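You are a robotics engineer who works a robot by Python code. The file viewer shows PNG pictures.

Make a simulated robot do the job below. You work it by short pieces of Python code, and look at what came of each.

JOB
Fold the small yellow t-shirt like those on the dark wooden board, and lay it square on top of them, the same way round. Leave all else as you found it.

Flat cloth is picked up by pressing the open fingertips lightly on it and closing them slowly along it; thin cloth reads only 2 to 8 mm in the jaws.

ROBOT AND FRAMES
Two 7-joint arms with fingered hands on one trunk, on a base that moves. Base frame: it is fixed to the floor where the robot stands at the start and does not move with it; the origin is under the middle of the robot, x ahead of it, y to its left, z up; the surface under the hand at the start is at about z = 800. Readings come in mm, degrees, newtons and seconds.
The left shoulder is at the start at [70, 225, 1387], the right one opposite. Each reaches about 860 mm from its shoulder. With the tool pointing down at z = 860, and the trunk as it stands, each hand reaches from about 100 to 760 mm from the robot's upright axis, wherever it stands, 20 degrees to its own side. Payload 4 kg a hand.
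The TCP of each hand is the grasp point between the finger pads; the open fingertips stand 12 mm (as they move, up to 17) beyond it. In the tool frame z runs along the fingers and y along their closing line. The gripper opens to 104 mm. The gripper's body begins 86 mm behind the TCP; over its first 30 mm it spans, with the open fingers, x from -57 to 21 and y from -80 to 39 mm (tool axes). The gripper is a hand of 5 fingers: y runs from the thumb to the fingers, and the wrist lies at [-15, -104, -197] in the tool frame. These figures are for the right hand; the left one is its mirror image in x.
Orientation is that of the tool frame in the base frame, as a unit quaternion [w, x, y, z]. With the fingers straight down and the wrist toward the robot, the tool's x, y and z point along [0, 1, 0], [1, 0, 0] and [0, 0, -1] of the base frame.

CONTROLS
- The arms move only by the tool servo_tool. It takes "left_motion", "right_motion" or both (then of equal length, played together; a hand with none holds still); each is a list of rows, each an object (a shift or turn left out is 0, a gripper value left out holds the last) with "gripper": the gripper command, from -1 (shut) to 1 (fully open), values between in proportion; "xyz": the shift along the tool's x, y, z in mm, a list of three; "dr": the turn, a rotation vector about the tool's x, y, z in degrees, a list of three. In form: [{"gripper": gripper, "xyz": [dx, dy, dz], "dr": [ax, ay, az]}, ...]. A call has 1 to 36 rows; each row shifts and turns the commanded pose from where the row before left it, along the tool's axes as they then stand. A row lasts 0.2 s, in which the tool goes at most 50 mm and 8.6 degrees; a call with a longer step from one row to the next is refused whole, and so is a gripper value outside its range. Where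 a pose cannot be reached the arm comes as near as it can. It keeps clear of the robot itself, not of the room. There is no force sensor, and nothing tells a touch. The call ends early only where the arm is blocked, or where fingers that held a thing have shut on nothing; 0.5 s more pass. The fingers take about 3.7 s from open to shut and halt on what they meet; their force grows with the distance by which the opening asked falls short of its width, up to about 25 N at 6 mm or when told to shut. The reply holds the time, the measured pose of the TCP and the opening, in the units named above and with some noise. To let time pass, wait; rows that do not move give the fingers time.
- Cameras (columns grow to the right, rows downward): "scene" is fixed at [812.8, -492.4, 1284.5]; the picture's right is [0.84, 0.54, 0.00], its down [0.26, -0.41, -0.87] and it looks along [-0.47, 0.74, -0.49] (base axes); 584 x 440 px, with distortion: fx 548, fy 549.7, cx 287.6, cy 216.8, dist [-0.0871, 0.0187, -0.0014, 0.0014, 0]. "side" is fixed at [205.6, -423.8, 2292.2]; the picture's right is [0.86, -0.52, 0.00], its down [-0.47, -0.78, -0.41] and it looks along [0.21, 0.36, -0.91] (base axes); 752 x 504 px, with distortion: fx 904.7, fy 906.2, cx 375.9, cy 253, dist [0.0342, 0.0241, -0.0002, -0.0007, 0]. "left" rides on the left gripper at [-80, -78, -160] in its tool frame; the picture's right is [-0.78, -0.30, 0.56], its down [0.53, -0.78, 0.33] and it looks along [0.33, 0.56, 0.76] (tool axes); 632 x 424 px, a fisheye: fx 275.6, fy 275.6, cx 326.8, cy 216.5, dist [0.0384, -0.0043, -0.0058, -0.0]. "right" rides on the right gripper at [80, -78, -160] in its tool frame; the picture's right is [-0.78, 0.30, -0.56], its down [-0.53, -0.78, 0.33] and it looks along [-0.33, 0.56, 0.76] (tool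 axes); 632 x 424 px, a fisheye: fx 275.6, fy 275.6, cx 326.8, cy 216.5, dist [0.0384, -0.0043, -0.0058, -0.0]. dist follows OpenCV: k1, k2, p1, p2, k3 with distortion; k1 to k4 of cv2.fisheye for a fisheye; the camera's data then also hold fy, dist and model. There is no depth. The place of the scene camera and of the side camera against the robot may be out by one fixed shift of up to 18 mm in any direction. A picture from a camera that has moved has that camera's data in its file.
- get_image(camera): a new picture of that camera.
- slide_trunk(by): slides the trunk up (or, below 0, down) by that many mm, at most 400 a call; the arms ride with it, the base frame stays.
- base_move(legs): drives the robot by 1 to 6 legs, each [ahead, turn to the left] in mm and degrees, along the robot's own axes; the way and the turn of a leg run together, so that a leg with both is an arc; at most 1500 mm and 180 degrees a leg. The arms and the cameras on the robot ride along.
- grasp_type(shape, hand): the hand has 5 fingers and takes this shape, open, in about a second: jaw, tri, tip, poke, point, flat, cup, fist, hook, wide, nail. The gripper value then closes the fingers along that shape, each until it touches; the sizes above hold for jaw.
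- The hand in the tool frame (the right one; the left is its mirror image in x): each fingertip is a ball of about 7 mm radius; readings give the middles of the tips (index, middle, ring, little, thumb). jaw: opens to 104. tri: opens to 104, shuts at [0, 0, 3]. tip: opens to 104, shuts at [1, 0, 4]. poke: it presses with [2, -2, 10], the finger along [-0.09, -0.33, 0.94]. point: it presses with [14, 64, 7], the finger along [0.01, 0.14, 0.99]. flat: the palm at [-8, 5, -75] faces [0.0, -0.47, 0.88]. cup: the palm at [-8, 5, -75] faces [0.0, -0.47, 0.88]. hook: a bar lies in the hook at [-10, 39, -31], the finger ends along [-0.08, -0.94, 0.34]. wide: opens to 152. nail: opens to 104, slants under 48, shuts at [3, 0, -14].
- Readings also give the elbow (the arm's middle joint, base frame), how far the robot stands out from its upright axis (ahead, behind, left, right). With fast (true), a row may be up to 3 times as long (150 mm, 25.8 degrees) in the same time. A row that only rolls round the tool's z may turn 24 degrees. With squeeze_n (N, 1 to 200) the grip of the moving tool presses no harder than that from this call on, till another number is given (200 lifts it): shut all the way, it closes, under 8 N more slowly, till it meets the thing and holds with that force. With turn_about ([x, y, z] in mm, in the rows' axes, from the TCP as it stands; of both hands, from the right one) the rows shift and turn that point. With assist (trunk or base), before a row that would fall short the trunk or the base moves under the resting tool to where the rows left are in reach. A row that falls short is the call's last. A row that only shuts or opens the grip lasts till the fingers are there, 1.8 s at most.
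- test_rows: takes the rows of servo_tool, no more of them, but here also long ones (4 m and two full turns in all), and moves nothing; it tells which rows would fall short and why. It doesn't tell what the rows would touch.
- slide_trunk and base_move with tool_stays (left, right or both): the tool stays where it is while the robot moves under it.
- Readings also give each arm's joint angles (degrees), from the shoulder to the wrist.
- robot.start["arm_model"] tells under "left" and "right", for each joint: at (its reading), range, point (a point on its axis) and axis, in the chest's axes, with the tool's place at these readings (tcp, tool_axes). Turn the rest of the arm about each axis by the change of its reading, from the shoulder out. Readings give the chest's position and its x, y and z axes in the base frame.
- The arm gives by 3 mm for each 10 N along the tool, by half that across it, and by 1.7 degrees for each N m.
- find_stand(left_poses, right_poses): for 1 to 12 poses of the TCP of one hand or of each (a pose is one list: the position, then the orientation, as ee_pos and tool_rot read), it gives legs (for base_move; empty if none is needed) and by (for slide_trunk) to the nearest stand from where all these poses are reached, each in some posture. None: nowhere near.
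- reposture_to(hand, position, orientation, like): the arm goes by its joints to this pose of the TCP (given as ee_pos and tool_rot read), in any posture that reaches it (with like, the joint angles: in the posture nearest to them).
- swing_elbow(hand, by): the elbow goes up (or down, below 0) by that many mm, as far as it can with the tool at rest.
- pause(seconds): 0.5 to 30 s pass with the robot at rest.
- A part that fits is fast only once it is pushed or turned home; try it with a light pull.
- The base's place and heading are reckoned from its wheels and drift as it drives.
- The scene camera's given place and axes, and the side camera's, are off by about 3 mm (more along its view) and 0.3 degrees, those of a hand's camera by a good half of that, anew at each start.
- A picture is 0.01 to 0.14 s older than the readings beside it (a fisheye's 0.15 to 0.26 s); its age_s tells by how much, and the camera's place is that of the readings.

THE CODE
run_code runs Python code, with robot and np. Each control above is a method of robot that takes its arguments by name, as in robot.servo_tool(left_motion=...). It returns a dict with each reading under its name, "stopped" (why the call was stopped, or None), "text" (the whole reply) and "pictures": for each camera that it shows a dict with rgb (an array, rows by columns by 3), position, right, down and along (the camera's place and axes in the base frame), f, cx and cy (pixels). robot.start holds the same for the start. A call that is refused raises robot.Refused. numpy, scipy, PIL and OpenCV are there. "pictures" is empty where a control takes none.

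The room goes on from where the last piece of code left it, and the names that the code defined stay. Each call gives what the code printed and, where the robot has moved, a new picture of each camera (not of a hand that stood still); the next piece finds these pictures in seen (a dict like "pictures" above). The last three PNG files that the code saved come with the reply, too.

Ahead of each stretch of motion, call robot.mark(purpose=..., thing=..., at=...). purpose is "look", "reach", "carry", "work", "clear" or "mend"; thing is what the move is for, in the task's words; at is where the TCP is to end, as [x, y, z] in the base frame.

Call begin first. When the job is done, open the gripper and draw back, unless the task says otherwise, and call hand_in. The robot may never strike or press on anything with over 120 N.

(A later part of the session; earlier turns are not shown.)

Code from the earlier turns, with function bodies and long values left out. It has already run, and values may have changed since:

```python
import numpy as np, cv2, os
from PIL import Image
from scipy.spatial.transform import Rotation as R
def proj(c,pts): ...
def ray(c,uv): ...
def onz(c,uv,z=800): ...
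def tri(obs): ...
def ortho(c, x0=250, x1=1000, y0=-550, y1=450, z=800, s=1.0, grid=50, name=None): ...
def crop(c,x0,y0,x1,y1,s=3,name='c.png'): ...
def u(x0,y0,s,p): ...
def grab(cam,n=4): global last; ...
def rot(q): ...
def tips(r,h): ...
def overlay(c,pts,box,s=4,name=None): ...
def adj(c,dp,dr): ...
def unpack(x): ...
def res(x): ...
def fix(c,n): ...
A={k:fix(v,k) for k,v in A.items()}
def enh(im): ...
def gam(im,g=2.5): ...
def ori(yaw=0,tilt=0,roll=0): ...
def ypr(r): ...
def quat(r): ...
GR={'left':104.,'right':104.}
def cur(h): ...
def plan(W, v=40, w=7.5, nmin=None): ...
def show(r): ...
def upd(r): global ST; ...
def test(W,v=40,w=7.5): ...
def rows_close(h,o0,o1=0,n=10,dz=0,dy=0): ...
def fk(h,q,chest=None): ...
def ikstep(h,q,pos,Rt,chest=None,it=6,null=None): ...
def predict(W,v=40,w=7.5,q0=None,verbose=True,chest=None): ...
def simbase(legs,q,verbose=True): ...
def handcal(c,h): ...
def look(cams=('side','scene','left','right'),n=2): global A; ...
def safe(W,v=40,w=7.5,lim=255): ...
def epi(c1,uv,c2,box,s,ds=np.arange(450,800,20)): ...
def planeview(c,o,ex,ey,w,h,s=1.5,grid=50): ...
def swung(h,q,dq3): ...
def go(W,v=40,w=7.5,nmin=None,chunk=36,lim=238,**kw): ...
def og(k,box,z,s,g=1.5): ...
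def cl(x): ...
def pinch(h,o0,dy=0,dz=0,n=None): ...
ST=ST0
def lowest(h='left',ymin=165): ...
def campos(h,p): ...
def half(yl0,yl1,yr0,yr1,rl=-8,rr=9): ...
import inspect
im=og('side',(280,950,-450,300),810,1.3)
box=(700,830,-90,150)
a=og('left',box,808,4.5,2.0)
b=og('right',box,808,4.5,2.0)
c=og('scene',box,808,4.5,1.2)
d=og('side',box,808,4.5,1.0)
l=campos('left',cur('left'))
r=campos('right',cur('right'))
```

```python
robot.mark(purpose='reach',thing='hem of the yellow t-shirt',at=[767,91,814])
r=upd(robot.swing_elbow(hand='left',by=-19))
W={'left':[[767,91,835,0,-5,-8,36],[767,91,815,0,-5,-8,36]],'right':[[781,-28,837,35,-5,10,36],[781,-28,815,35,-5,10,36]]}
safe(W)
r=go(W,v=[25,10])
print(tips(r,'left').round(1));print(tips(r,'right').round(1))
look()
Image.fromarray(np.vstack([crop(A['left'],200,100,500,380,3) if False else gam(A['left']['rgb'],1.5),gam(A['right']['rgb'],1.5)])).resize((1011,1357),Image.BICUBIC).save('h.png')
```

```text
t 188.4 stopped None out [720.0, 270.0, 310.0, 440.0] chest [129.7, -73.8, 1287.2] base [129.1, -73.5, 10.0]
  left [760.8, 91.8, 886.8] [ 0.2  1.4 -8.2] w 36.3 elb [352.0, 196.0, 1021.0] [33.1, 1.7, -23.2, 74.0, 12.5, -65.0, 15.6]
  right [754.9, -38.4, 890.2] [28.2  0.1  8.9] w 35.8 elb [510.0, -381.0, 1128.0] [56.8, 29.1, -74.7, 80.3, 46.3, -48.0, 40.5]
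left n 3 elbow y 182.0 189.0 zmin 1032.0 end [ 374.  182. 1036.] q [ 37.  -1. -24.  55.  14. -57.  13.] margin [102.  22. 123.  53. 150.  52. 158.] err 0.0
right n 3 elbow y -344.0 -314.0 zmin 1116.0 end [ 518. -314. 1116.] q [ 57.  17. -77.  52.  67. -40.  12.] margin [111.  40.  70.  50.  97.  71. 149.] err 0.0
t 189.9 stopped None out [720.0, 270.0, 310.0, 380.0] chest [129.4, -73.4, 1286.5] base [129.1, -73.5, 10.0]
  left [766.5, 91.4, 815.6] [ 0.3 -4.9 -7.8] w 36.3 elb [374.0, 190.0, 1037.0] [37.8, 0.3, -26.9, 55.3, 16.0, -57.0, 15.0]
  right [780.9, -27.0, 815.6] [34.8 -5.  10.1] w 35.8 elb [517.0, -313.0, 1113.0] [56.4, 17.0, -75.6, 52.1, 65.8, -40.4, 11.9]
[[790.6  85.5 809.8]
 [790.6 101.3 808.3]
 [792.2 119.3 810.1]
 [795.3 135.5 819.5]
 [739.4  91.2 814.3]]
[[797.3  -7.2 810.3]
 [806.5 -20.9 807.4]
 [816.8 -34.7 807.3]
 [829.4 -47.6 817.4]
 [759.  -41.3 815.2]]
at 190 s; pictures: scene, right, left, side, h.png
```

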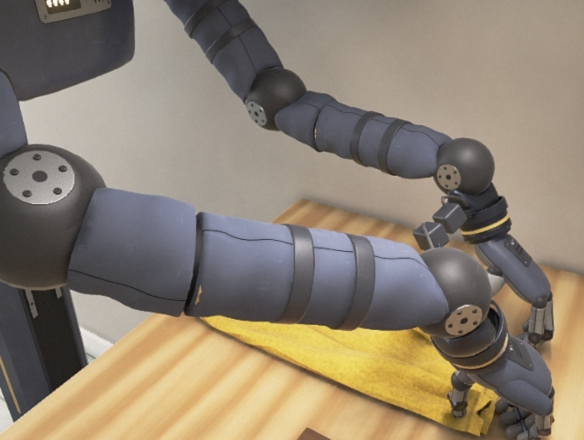

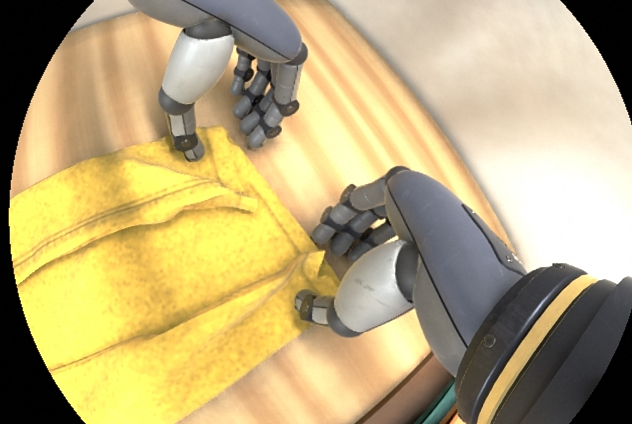

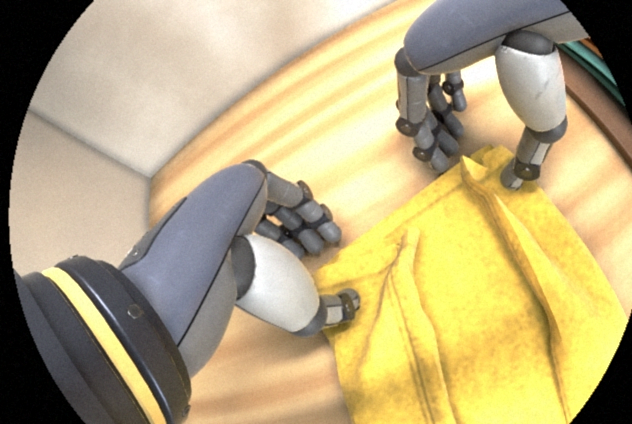

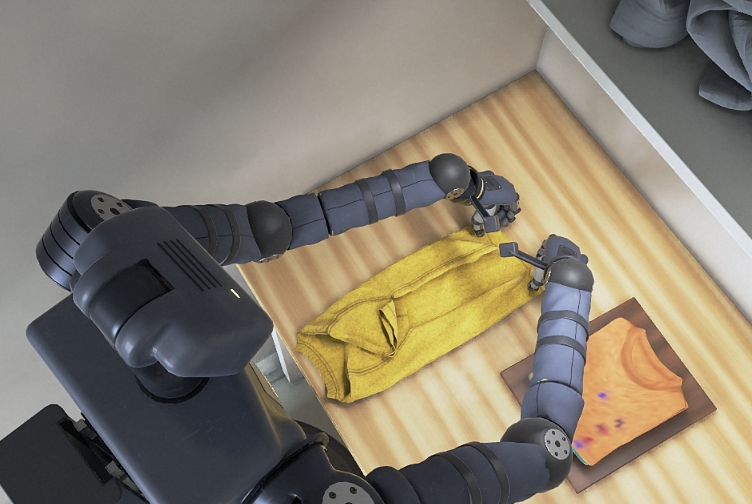

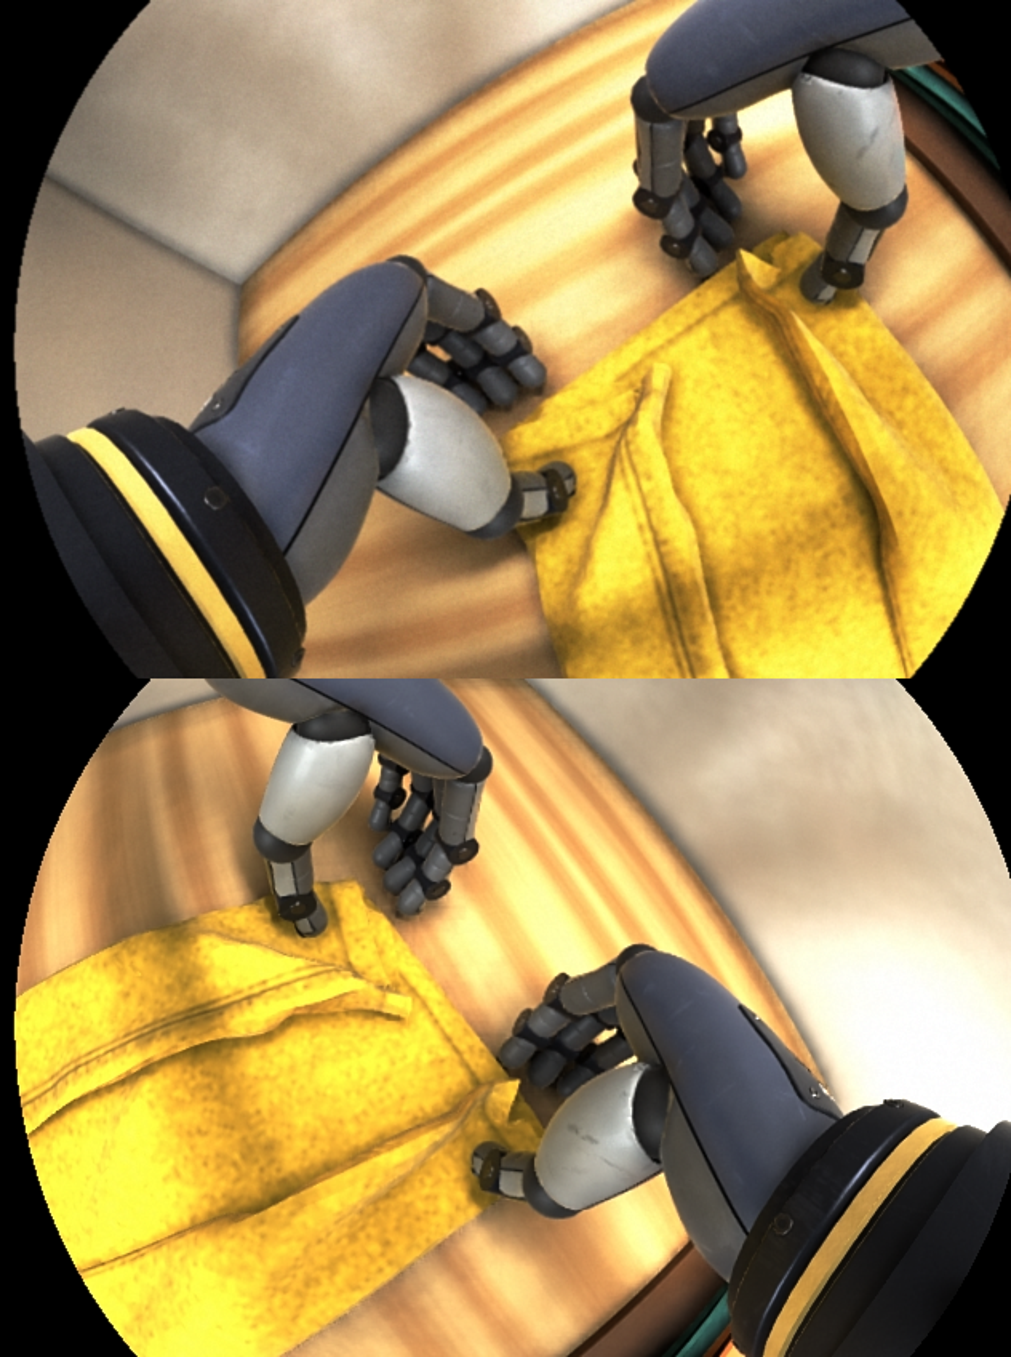

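```python
robot.mark(purpose='reach',thing='hem of the yellow t-shirt',at=[759,91,813])
n=9
r=upd(robot.servo_tool(left_motion=rows_close('left',36,0,n,dz=3.8,dy=-8)+[{'gripper':-1}],right_motion=rows_close('right',36,0,n,dz=3.0,dy=-8)+[{'gripper':-1}]))
GR['left']=GR['right']=0
print(tips(r,'left').round(1));print(tips(r,'right').round(1))
look()
Image.fromarray(np.vstack([gam(A['left']['rgb'],1.5)[100:380,220:600],gam(A['right']['rgb'],1.5)[80:360,100:480]])).resize((380*3,560*3),Image.BICUBIC).save('h.png')
```

```text
t 193.8 stopped None out [710.0, 270.0, 310.0, 390.0] chest [129.4, -73.5, 1287.2] base [129.1, -73.5, 10.0]
  left [758.4, 90.9, 812.5] [ 0.3 -4.9 -7.8] w 6.9 elb [366.0, 192.0, 1031.0] [36.1, 0.8, -27.0, 57.6, 15.6, -57.5, 15.4]
  right [774.4, -31.4, 813.6] [34.7 -5.1 10. ] w 8.4 elb [516.0, -322.0, 1114.0] [56.4, 18.6, -77.4, 54.6, 65.5, -39.6, 14.2]
[[770.   86.1 808.7]
 [767.8 101.7 807.3]
 [764.7 118.3 808.9]
 [768.  135.3 818.2]
 [755.3  90.6 811. ]]
[[779.  -20.2 809.9]
 [788.2 -34.5 807.9]
 [795.1 -49.  808.6]
 [807.7 -62.7 817. ]
 [769.5 -32.8 813.7]]
at 194 s; pictures: scene, right, left, side, h.png
```

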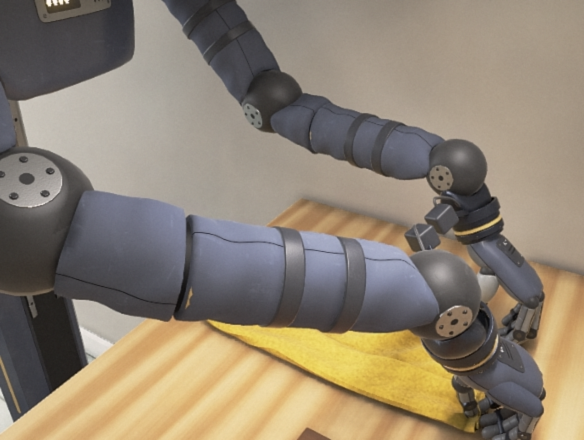

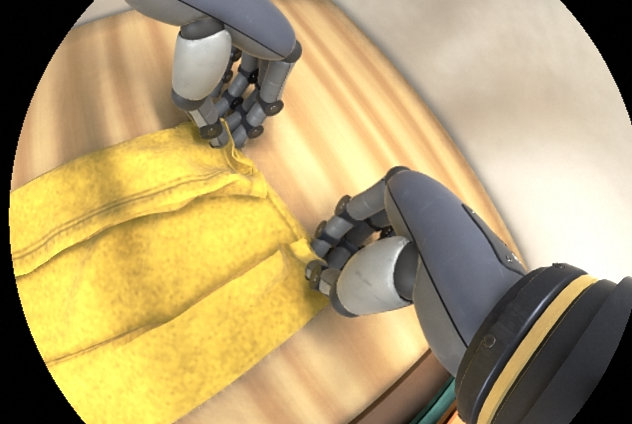

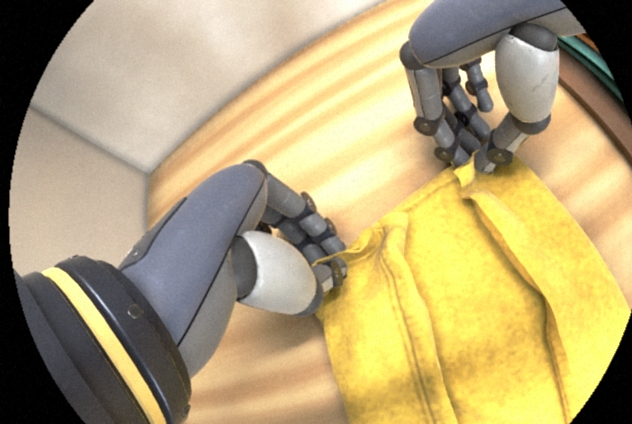

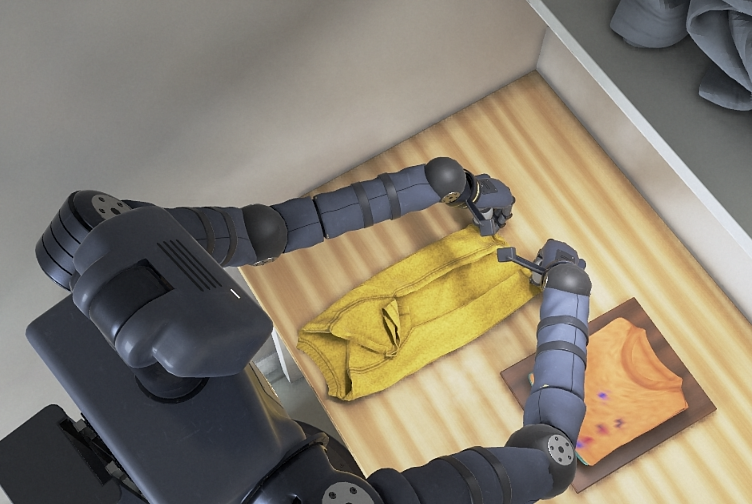

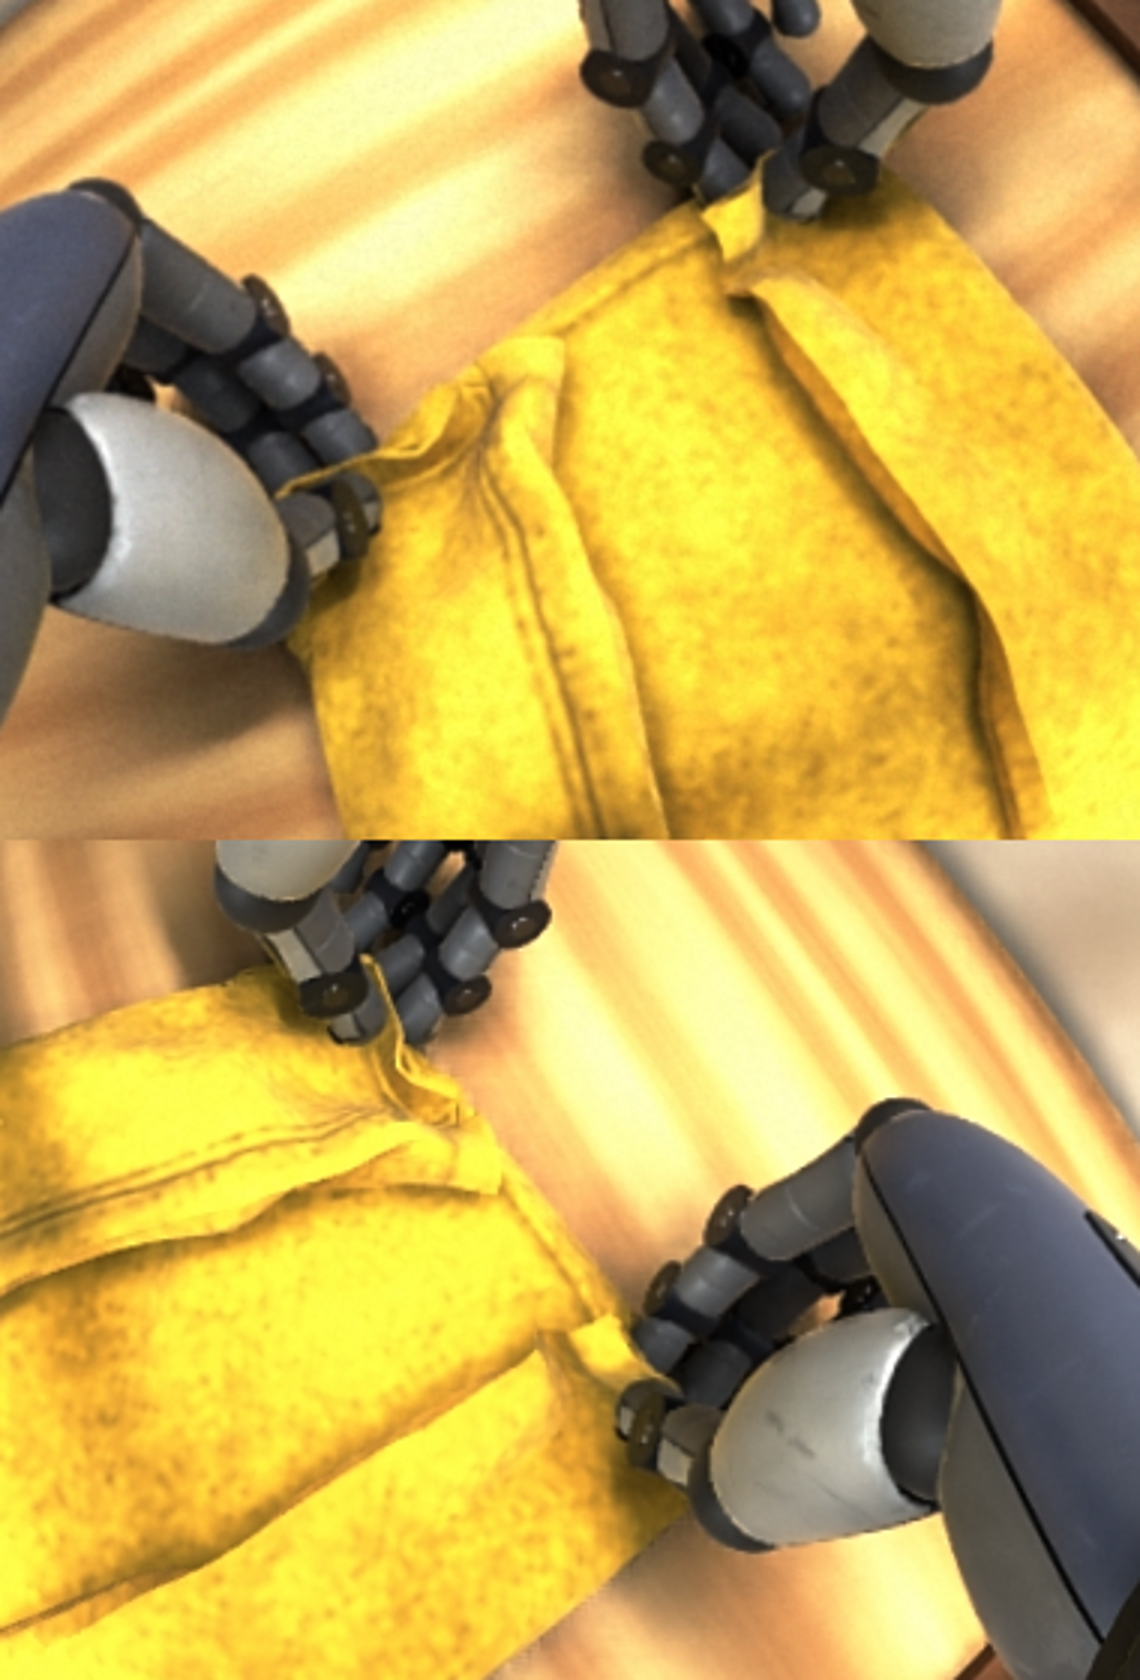

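```python
L=[[742,91,862,0,-4,-8,0],[680,90,922,2,0,-8,0],[575,88,948,5,4,-8,0],[465,86,912,8,7,-8,0],[402,85,850,8,8,-8,0]]
Rr=[[756,-31,863,35,-4,10,0],[690,-32,924,36,0,10,0],[579,-34,950,38,4,10,0],[463,-36,914,40,7,10,0],[396,-37,850,40,8,10,0]]
o=predict({'left':L,'right':Rr},v=30);print(o['left']['E'].round());print(o['left']['Q'].round());print(o['right']['E'].round()[::3])
for l,r_ in zip(L,Rr): print(np.linalg.norm(campos('left',l)-campos('right',r_)).round(),end=' ')
robot.mark(purpose='work',thing='fold the hem of the yellow t-shirt onto the shoulders',at=[402,85,850])
r=go({'left':L[:2],'right':Rr[:2]},v=[22,30])
look()
Image.fromarray(np.vstack([gam(A['left']['rgb'],1.5),gam(A['right']['rgb'],1.5)])).resize((1011,1357),Image.BICUBIC).save('h.png')
```

```text
left n 16 elbow y 199.0 261.0 zmin 967.0 end [  -3.  261. 1018.] q [-31.  25. -32. 134. -23. -56.  46.] margin [ 35.  25. 115.   6. 141.  29. 126.] err 0.0
right n 16 elbow y -465.0 -343.0 zmin 1047.0 end [ 373. -465. 1047.] q [ 23.  41. -90. 131. -15. -61.  73.] margin [ 89.  45.  57.   9. 102.  51.  99.] err 0.0
[[ 359.  199. 1027.]
 [ 349.  206. 1021.]
 [ 336.  212. 1013.]
 [ 318.  218. 1003.]
 [ 300.  223.  995.]
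 [ 280.  226.  987.]
 [ 258.  230.  980.]
 [ 234.  233.  974.]
 [ 209.  236.  969.]
 [ 178.  239.  967.]
 [ 143.  242.  968.]
 [ 108.  246.  972.]
 [  75.  251.  981.]
 [  45.  257.  993.]
 [  18.  260. 1006.]
 [  -3.  261. 1018.]]
[[ 35.   2. -27.  66.  16. -63.  17.]
 [ 33.   4. -27.  74.  15. -68.  18.]
 [ 30.   5. -26.  82.  14. -73.  20.]
 [ 27.   7. -26.  91.  13. -77.  22.]
 [ 24.   8. -26.  99.  12. -79.  24.]
 [ 20.   9. -26. 106.  10. -82.  26.]
 [ 16.  11. -27. 114.   8. -84.  28.]
 [ 12.  12. -27. 120.   6. -85.  29.]
 [  8.  13. -28. 126.   3. -86.  31.]
 [  3.  15. -28. 130.   0. -85.  33.]
 [ -3.  16. -29. 134.  -4. -82.  34.]
 [-10.  18. -30. 137.  -8. -78.  36.]
 [-16.  20. -31. 138. -11. -74.  38.]
 [-21.  22. -32. 138. -15. -69.  41.]
 [-27.  24. -32. 137. -19. -62.  43.]
 [-31.  25. -32. 134. -23. -56.  46.]]
[[ 518. -343. 1125.]
 [ 510. -401. 1143.]
 [ 488. -439. 1140.]
 [ 462. -459. 1120.]
 [ 422. -465. 1082.]
 [ 373. -465. 1047.]]
61.0 67.0 74.0 79.0 81.0 t 195.6 stopped None out [620.0, 270.0, 380.0, 470.0] chest [130.4, -73.5, 1287.2] base [129.1, -73.5, 10.0]
  left [679.8, 90.0, 921.5] [ 1.9 -0.1 -7.9] w 4.8 elb [315.0, 270.0, 1017.0] [29.6, 16.3, -36.5, 98.3, 18.0, -76.4, 34.3]
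  right [689.4, -32.5, 923.1] [35.9  0.1 10.1] w 6.4 elb [502.0, -414.0, 1139.0] [57.0, 35.4, -75.7, 96.4, 47.9, -51.6, 41.4]
at 196 s; pictures: scene, right, left, side, h.png
```

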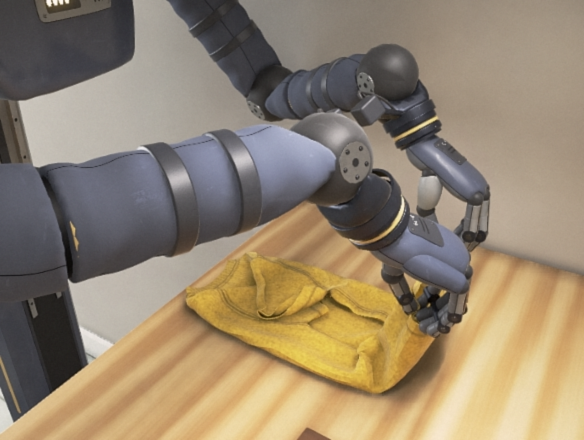

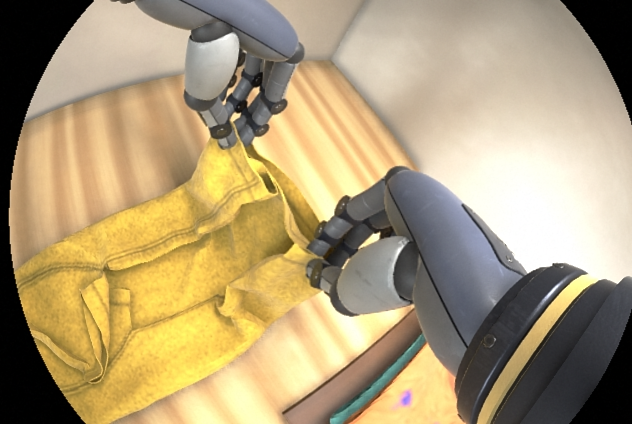

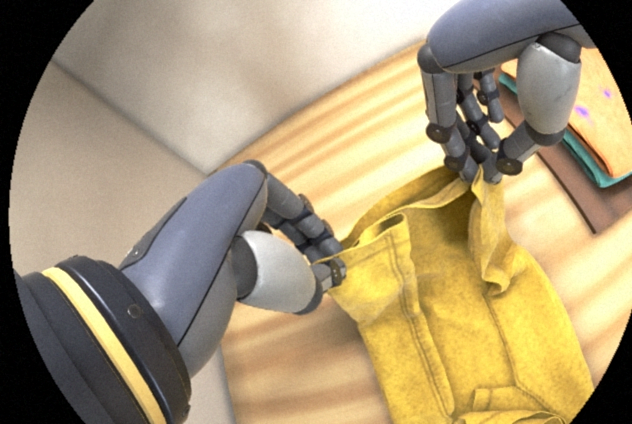

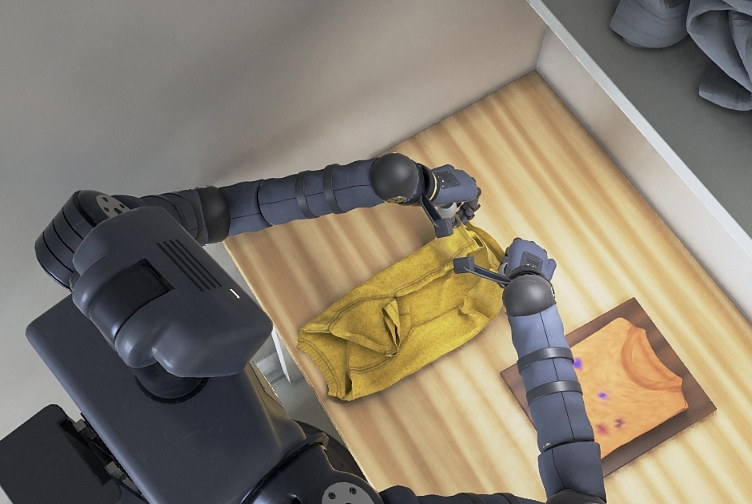

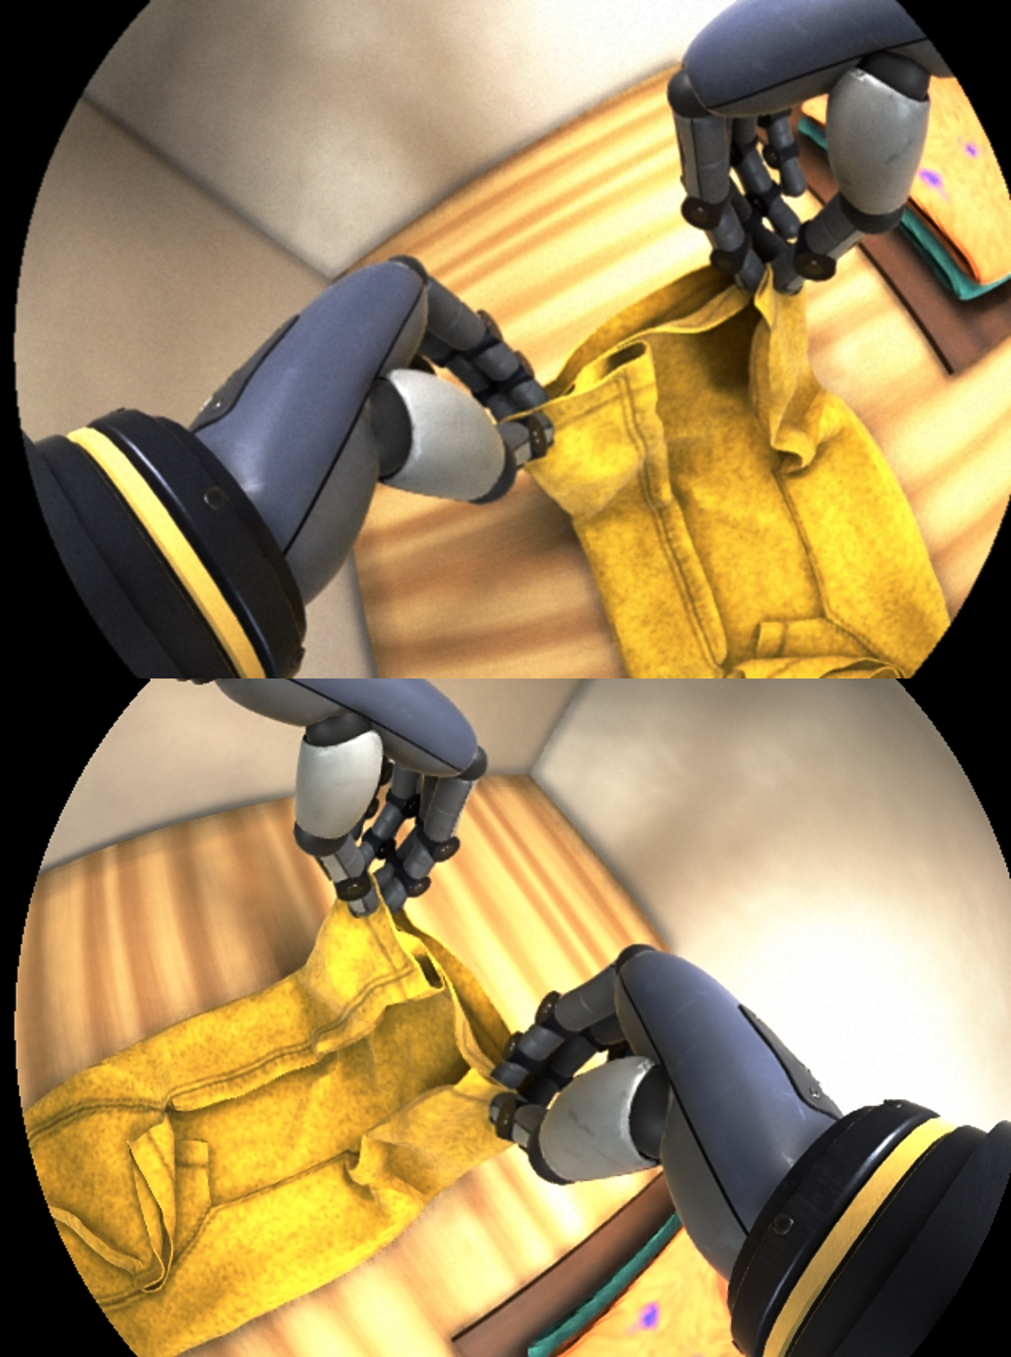

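```python
P0=robot.start['pictures']
a=Image.fromarray(gam(P0['side']['rgb'],0.7)).resize((1504,1008),Image.BICUBIC);a.save('a.png')
b=Image.fromarray(np.hstack([gam(P0['scene']['rgb'],0.7),gam(A['scene']['rgb'],0.7)]));b.save('b.png')
c=Image.fromarray(np.vstack([gam(P0['left']['rgb'],0.8),gam(P0['right']['rgb'],0.8)]));c.save('c.png')
print(robot.start['stands out'])
```

```text
[620.0, 270.0, 330.0, 400.0]
at 196 s; pictures: a.png, b.png, c.png
```

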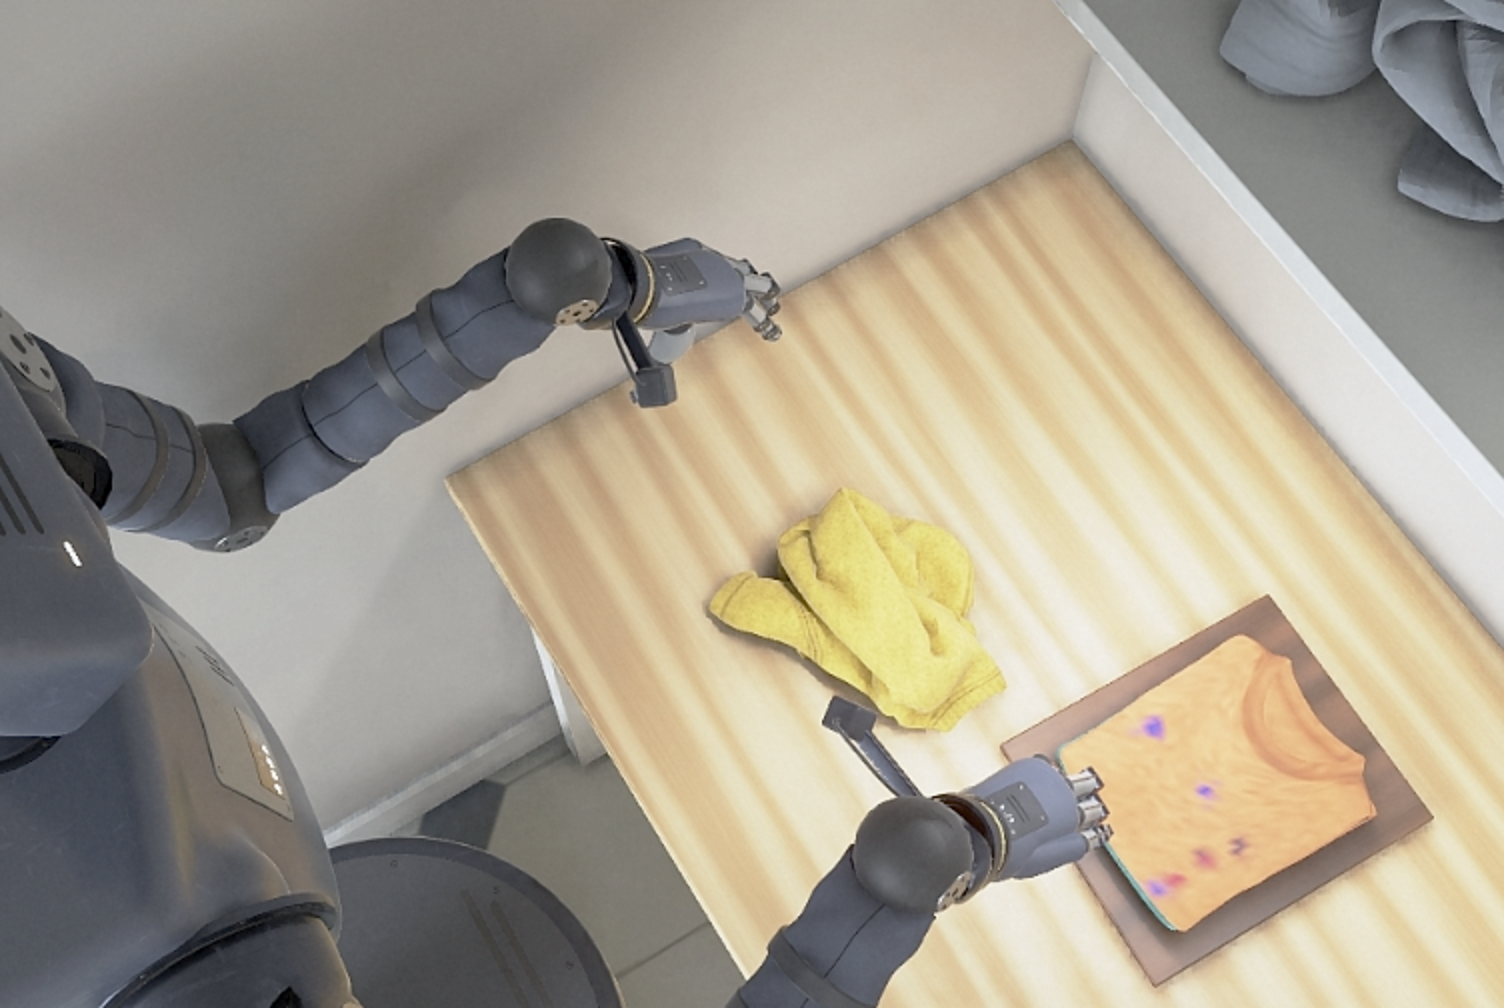

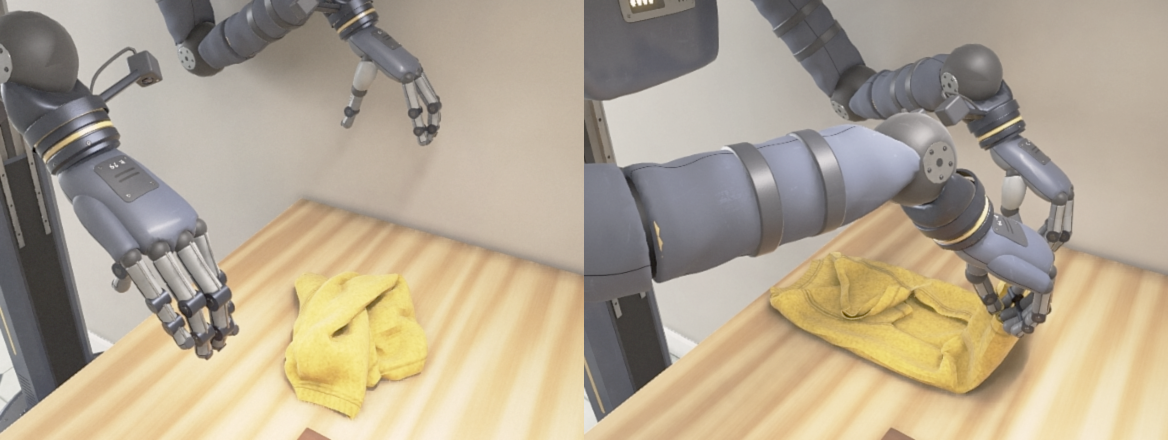

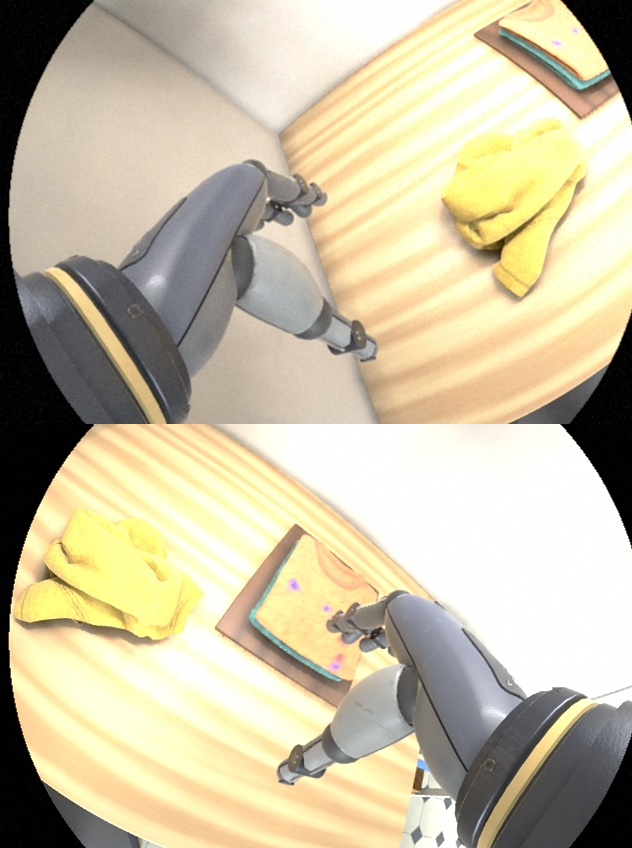

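```python
im=ortho(A['side'],-600,600,-600,500,z=0,s=0.8,grid=100);Image.fromarray(im).save('a.png')
q={h:np.array(ST[h+'_joint angles']) for h in('left','right')}
print(lowest('left',200))
for a,t in [(-130,2.6),(-160,3.2),(-200,4.3)]:
    x,y,th=ST['robot x, y, heading'];x+=a*np.cos(np.radians(th+t/2));y+=a*np.sin(np.radians(th+t/2));th+=t
    ch=(np.array([x,y,1287]),R.from_euler('z',th,degrees=True).as_matrix())
    print(a,t,round(x),round(y),th,[fk(h,q[h],ch)[0].round() for h in q],fk('left',q['left'],ch)[2][3].round(),fk('left',q['left'],ch)[2][1].round())
```

```text
(12, array([301., 211., 992.]), np.float64(-24.4), array([ 23.,   6., -24.,  98.,  10., -80.,  22.]))
-130 2.6 2 -99 12.6 [array([543.,  90., 923.]), array([559., -33., 923.])] [ 171.  253. 1017.] [  21.  136. 1287.]
-160 3.2 -28 -106 13.2 [array([512.,  89., 923.]), array([529., -33., 923.])] [ 138.  248. 1017.] [ -11.  129. 1287.]
-200 4.3 -66 -116 14.3 [array([470.,  89., 923.]), array([488., -33., 923.])] [  92.  241. 1017.] [ -54.  120. 1287.]
at 196 s; pictures: a.png
```

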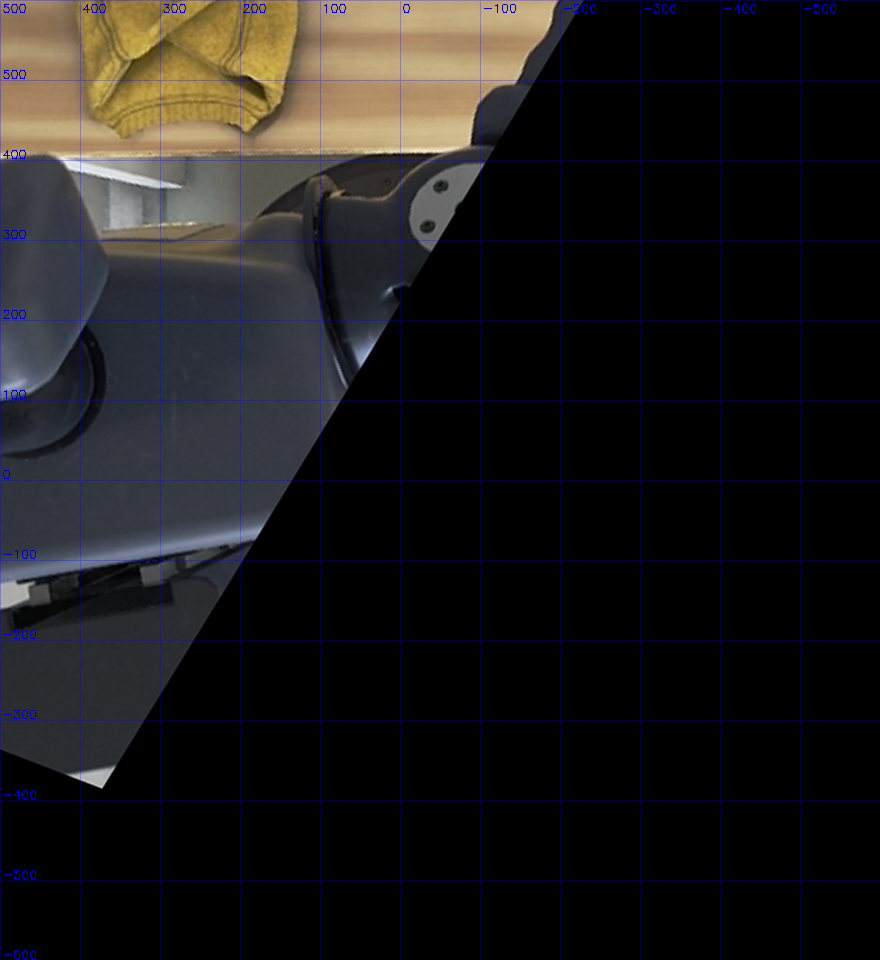

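```python
robot.mark(purpose='work',thing='fold the hem of the yellow t-shirt onto the shoulders',at=[522,89,922])
r=upd(robot.swing_elbow(hand='left',by=-22))
r=upd(robot.base_move(legs=[[-150,3.0]]))
look()
Image.fromarray(og('side',(280,950,-450,300),810,1.3)).save('o.png')
```

```text
t 196.9 stopped None out [620.0, 270.0, 340.0, 470.0] chest [129.7, -72.9, 1286.7] base [129.1, -73.5, 10.0]
  left [680.5, 90.6, 921.8] [ 1.8 -0.2 -8. ] w 4.8 elb [307.0, 234.0, 1000.0] [25.7, 9.9, -28.6, 98.0, 13.5, -78.7, 26.3]
  right [689.8, -32.0, 924.0] [35.9  0.1 10.1] w 5.7 elb [502.0, -414.0, 1139.0] [57.2, 35.3, -75.6, 96.3, 48.1, -51.6, 41.2]
t 199.1 stopped None out [620.0, 270.0, 340.0, 470.0] chest [-16.2, -102.6, 1286.7] base [-13.6, -102.9, 12.9]
  left [524.6, 89.7, 921.2] [ 4.9 -0.1 -7.9] w 4.8 elb [143.0, 214.0, 1000.0] [25.7, 9.9, -28.6, 98.0, 13.4, -78.6, 26.3]
  right [540.5, -31.9, 923.3] [39.   0.1 10.1] w 5.7 elb [373.0, -423.0, 1139.0] [57.1, 35.3, -75.7, 96.3, 48.1, -51.6, 41.2]
at 200 s; pictures: scene, right, left, side, o.png
```

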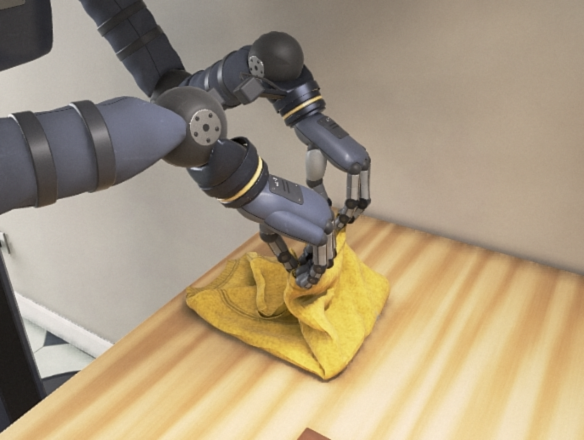

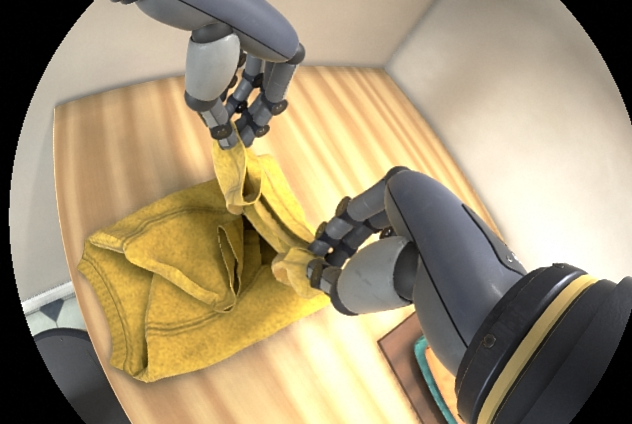

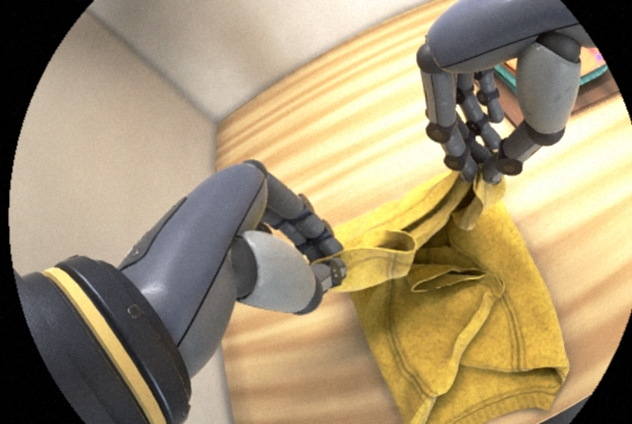

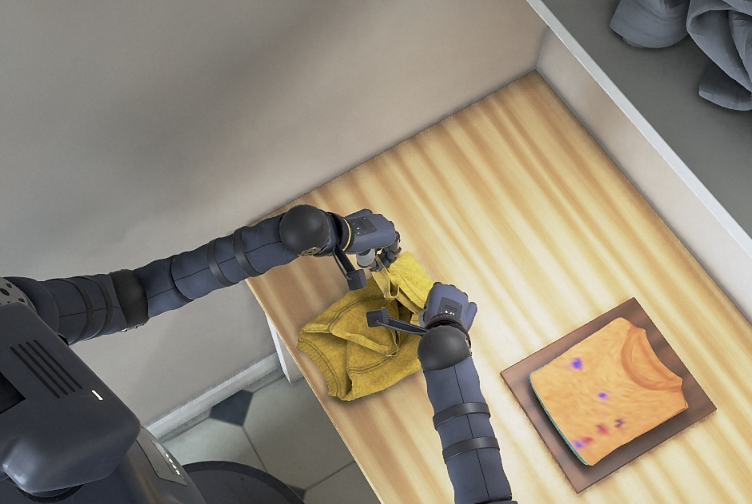

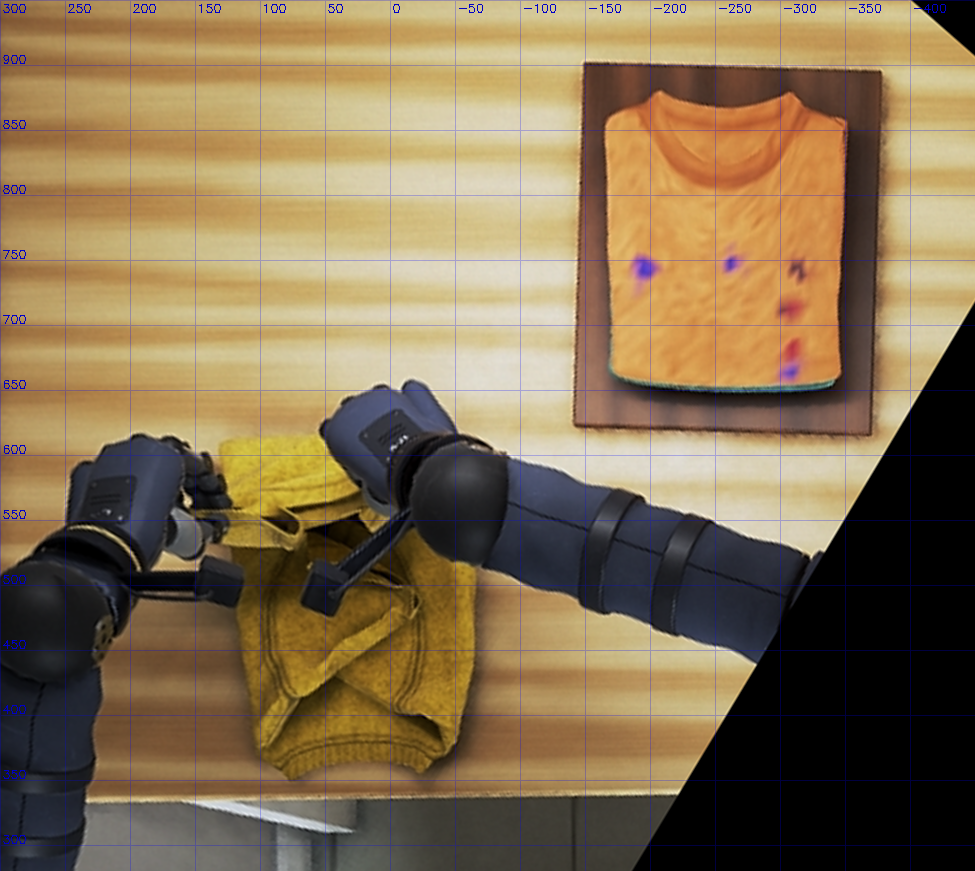

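```python
Image.fromarray(A['scene']['rgb'][180:400,170:420]).resize((1250,1100),Image.BICUBIC).save('s.png')
Image.fromarray(np.vstack([gam(A['left']['rgb'],1.0)[130:424,280:600],gam(A['right']['rgb'],1.0)[100:394,60:380]])).resize((320*3,588*3),Image.BICUBIC).save('h.png')
```

```text
at 200 s; pictures: s.png, h.png
```

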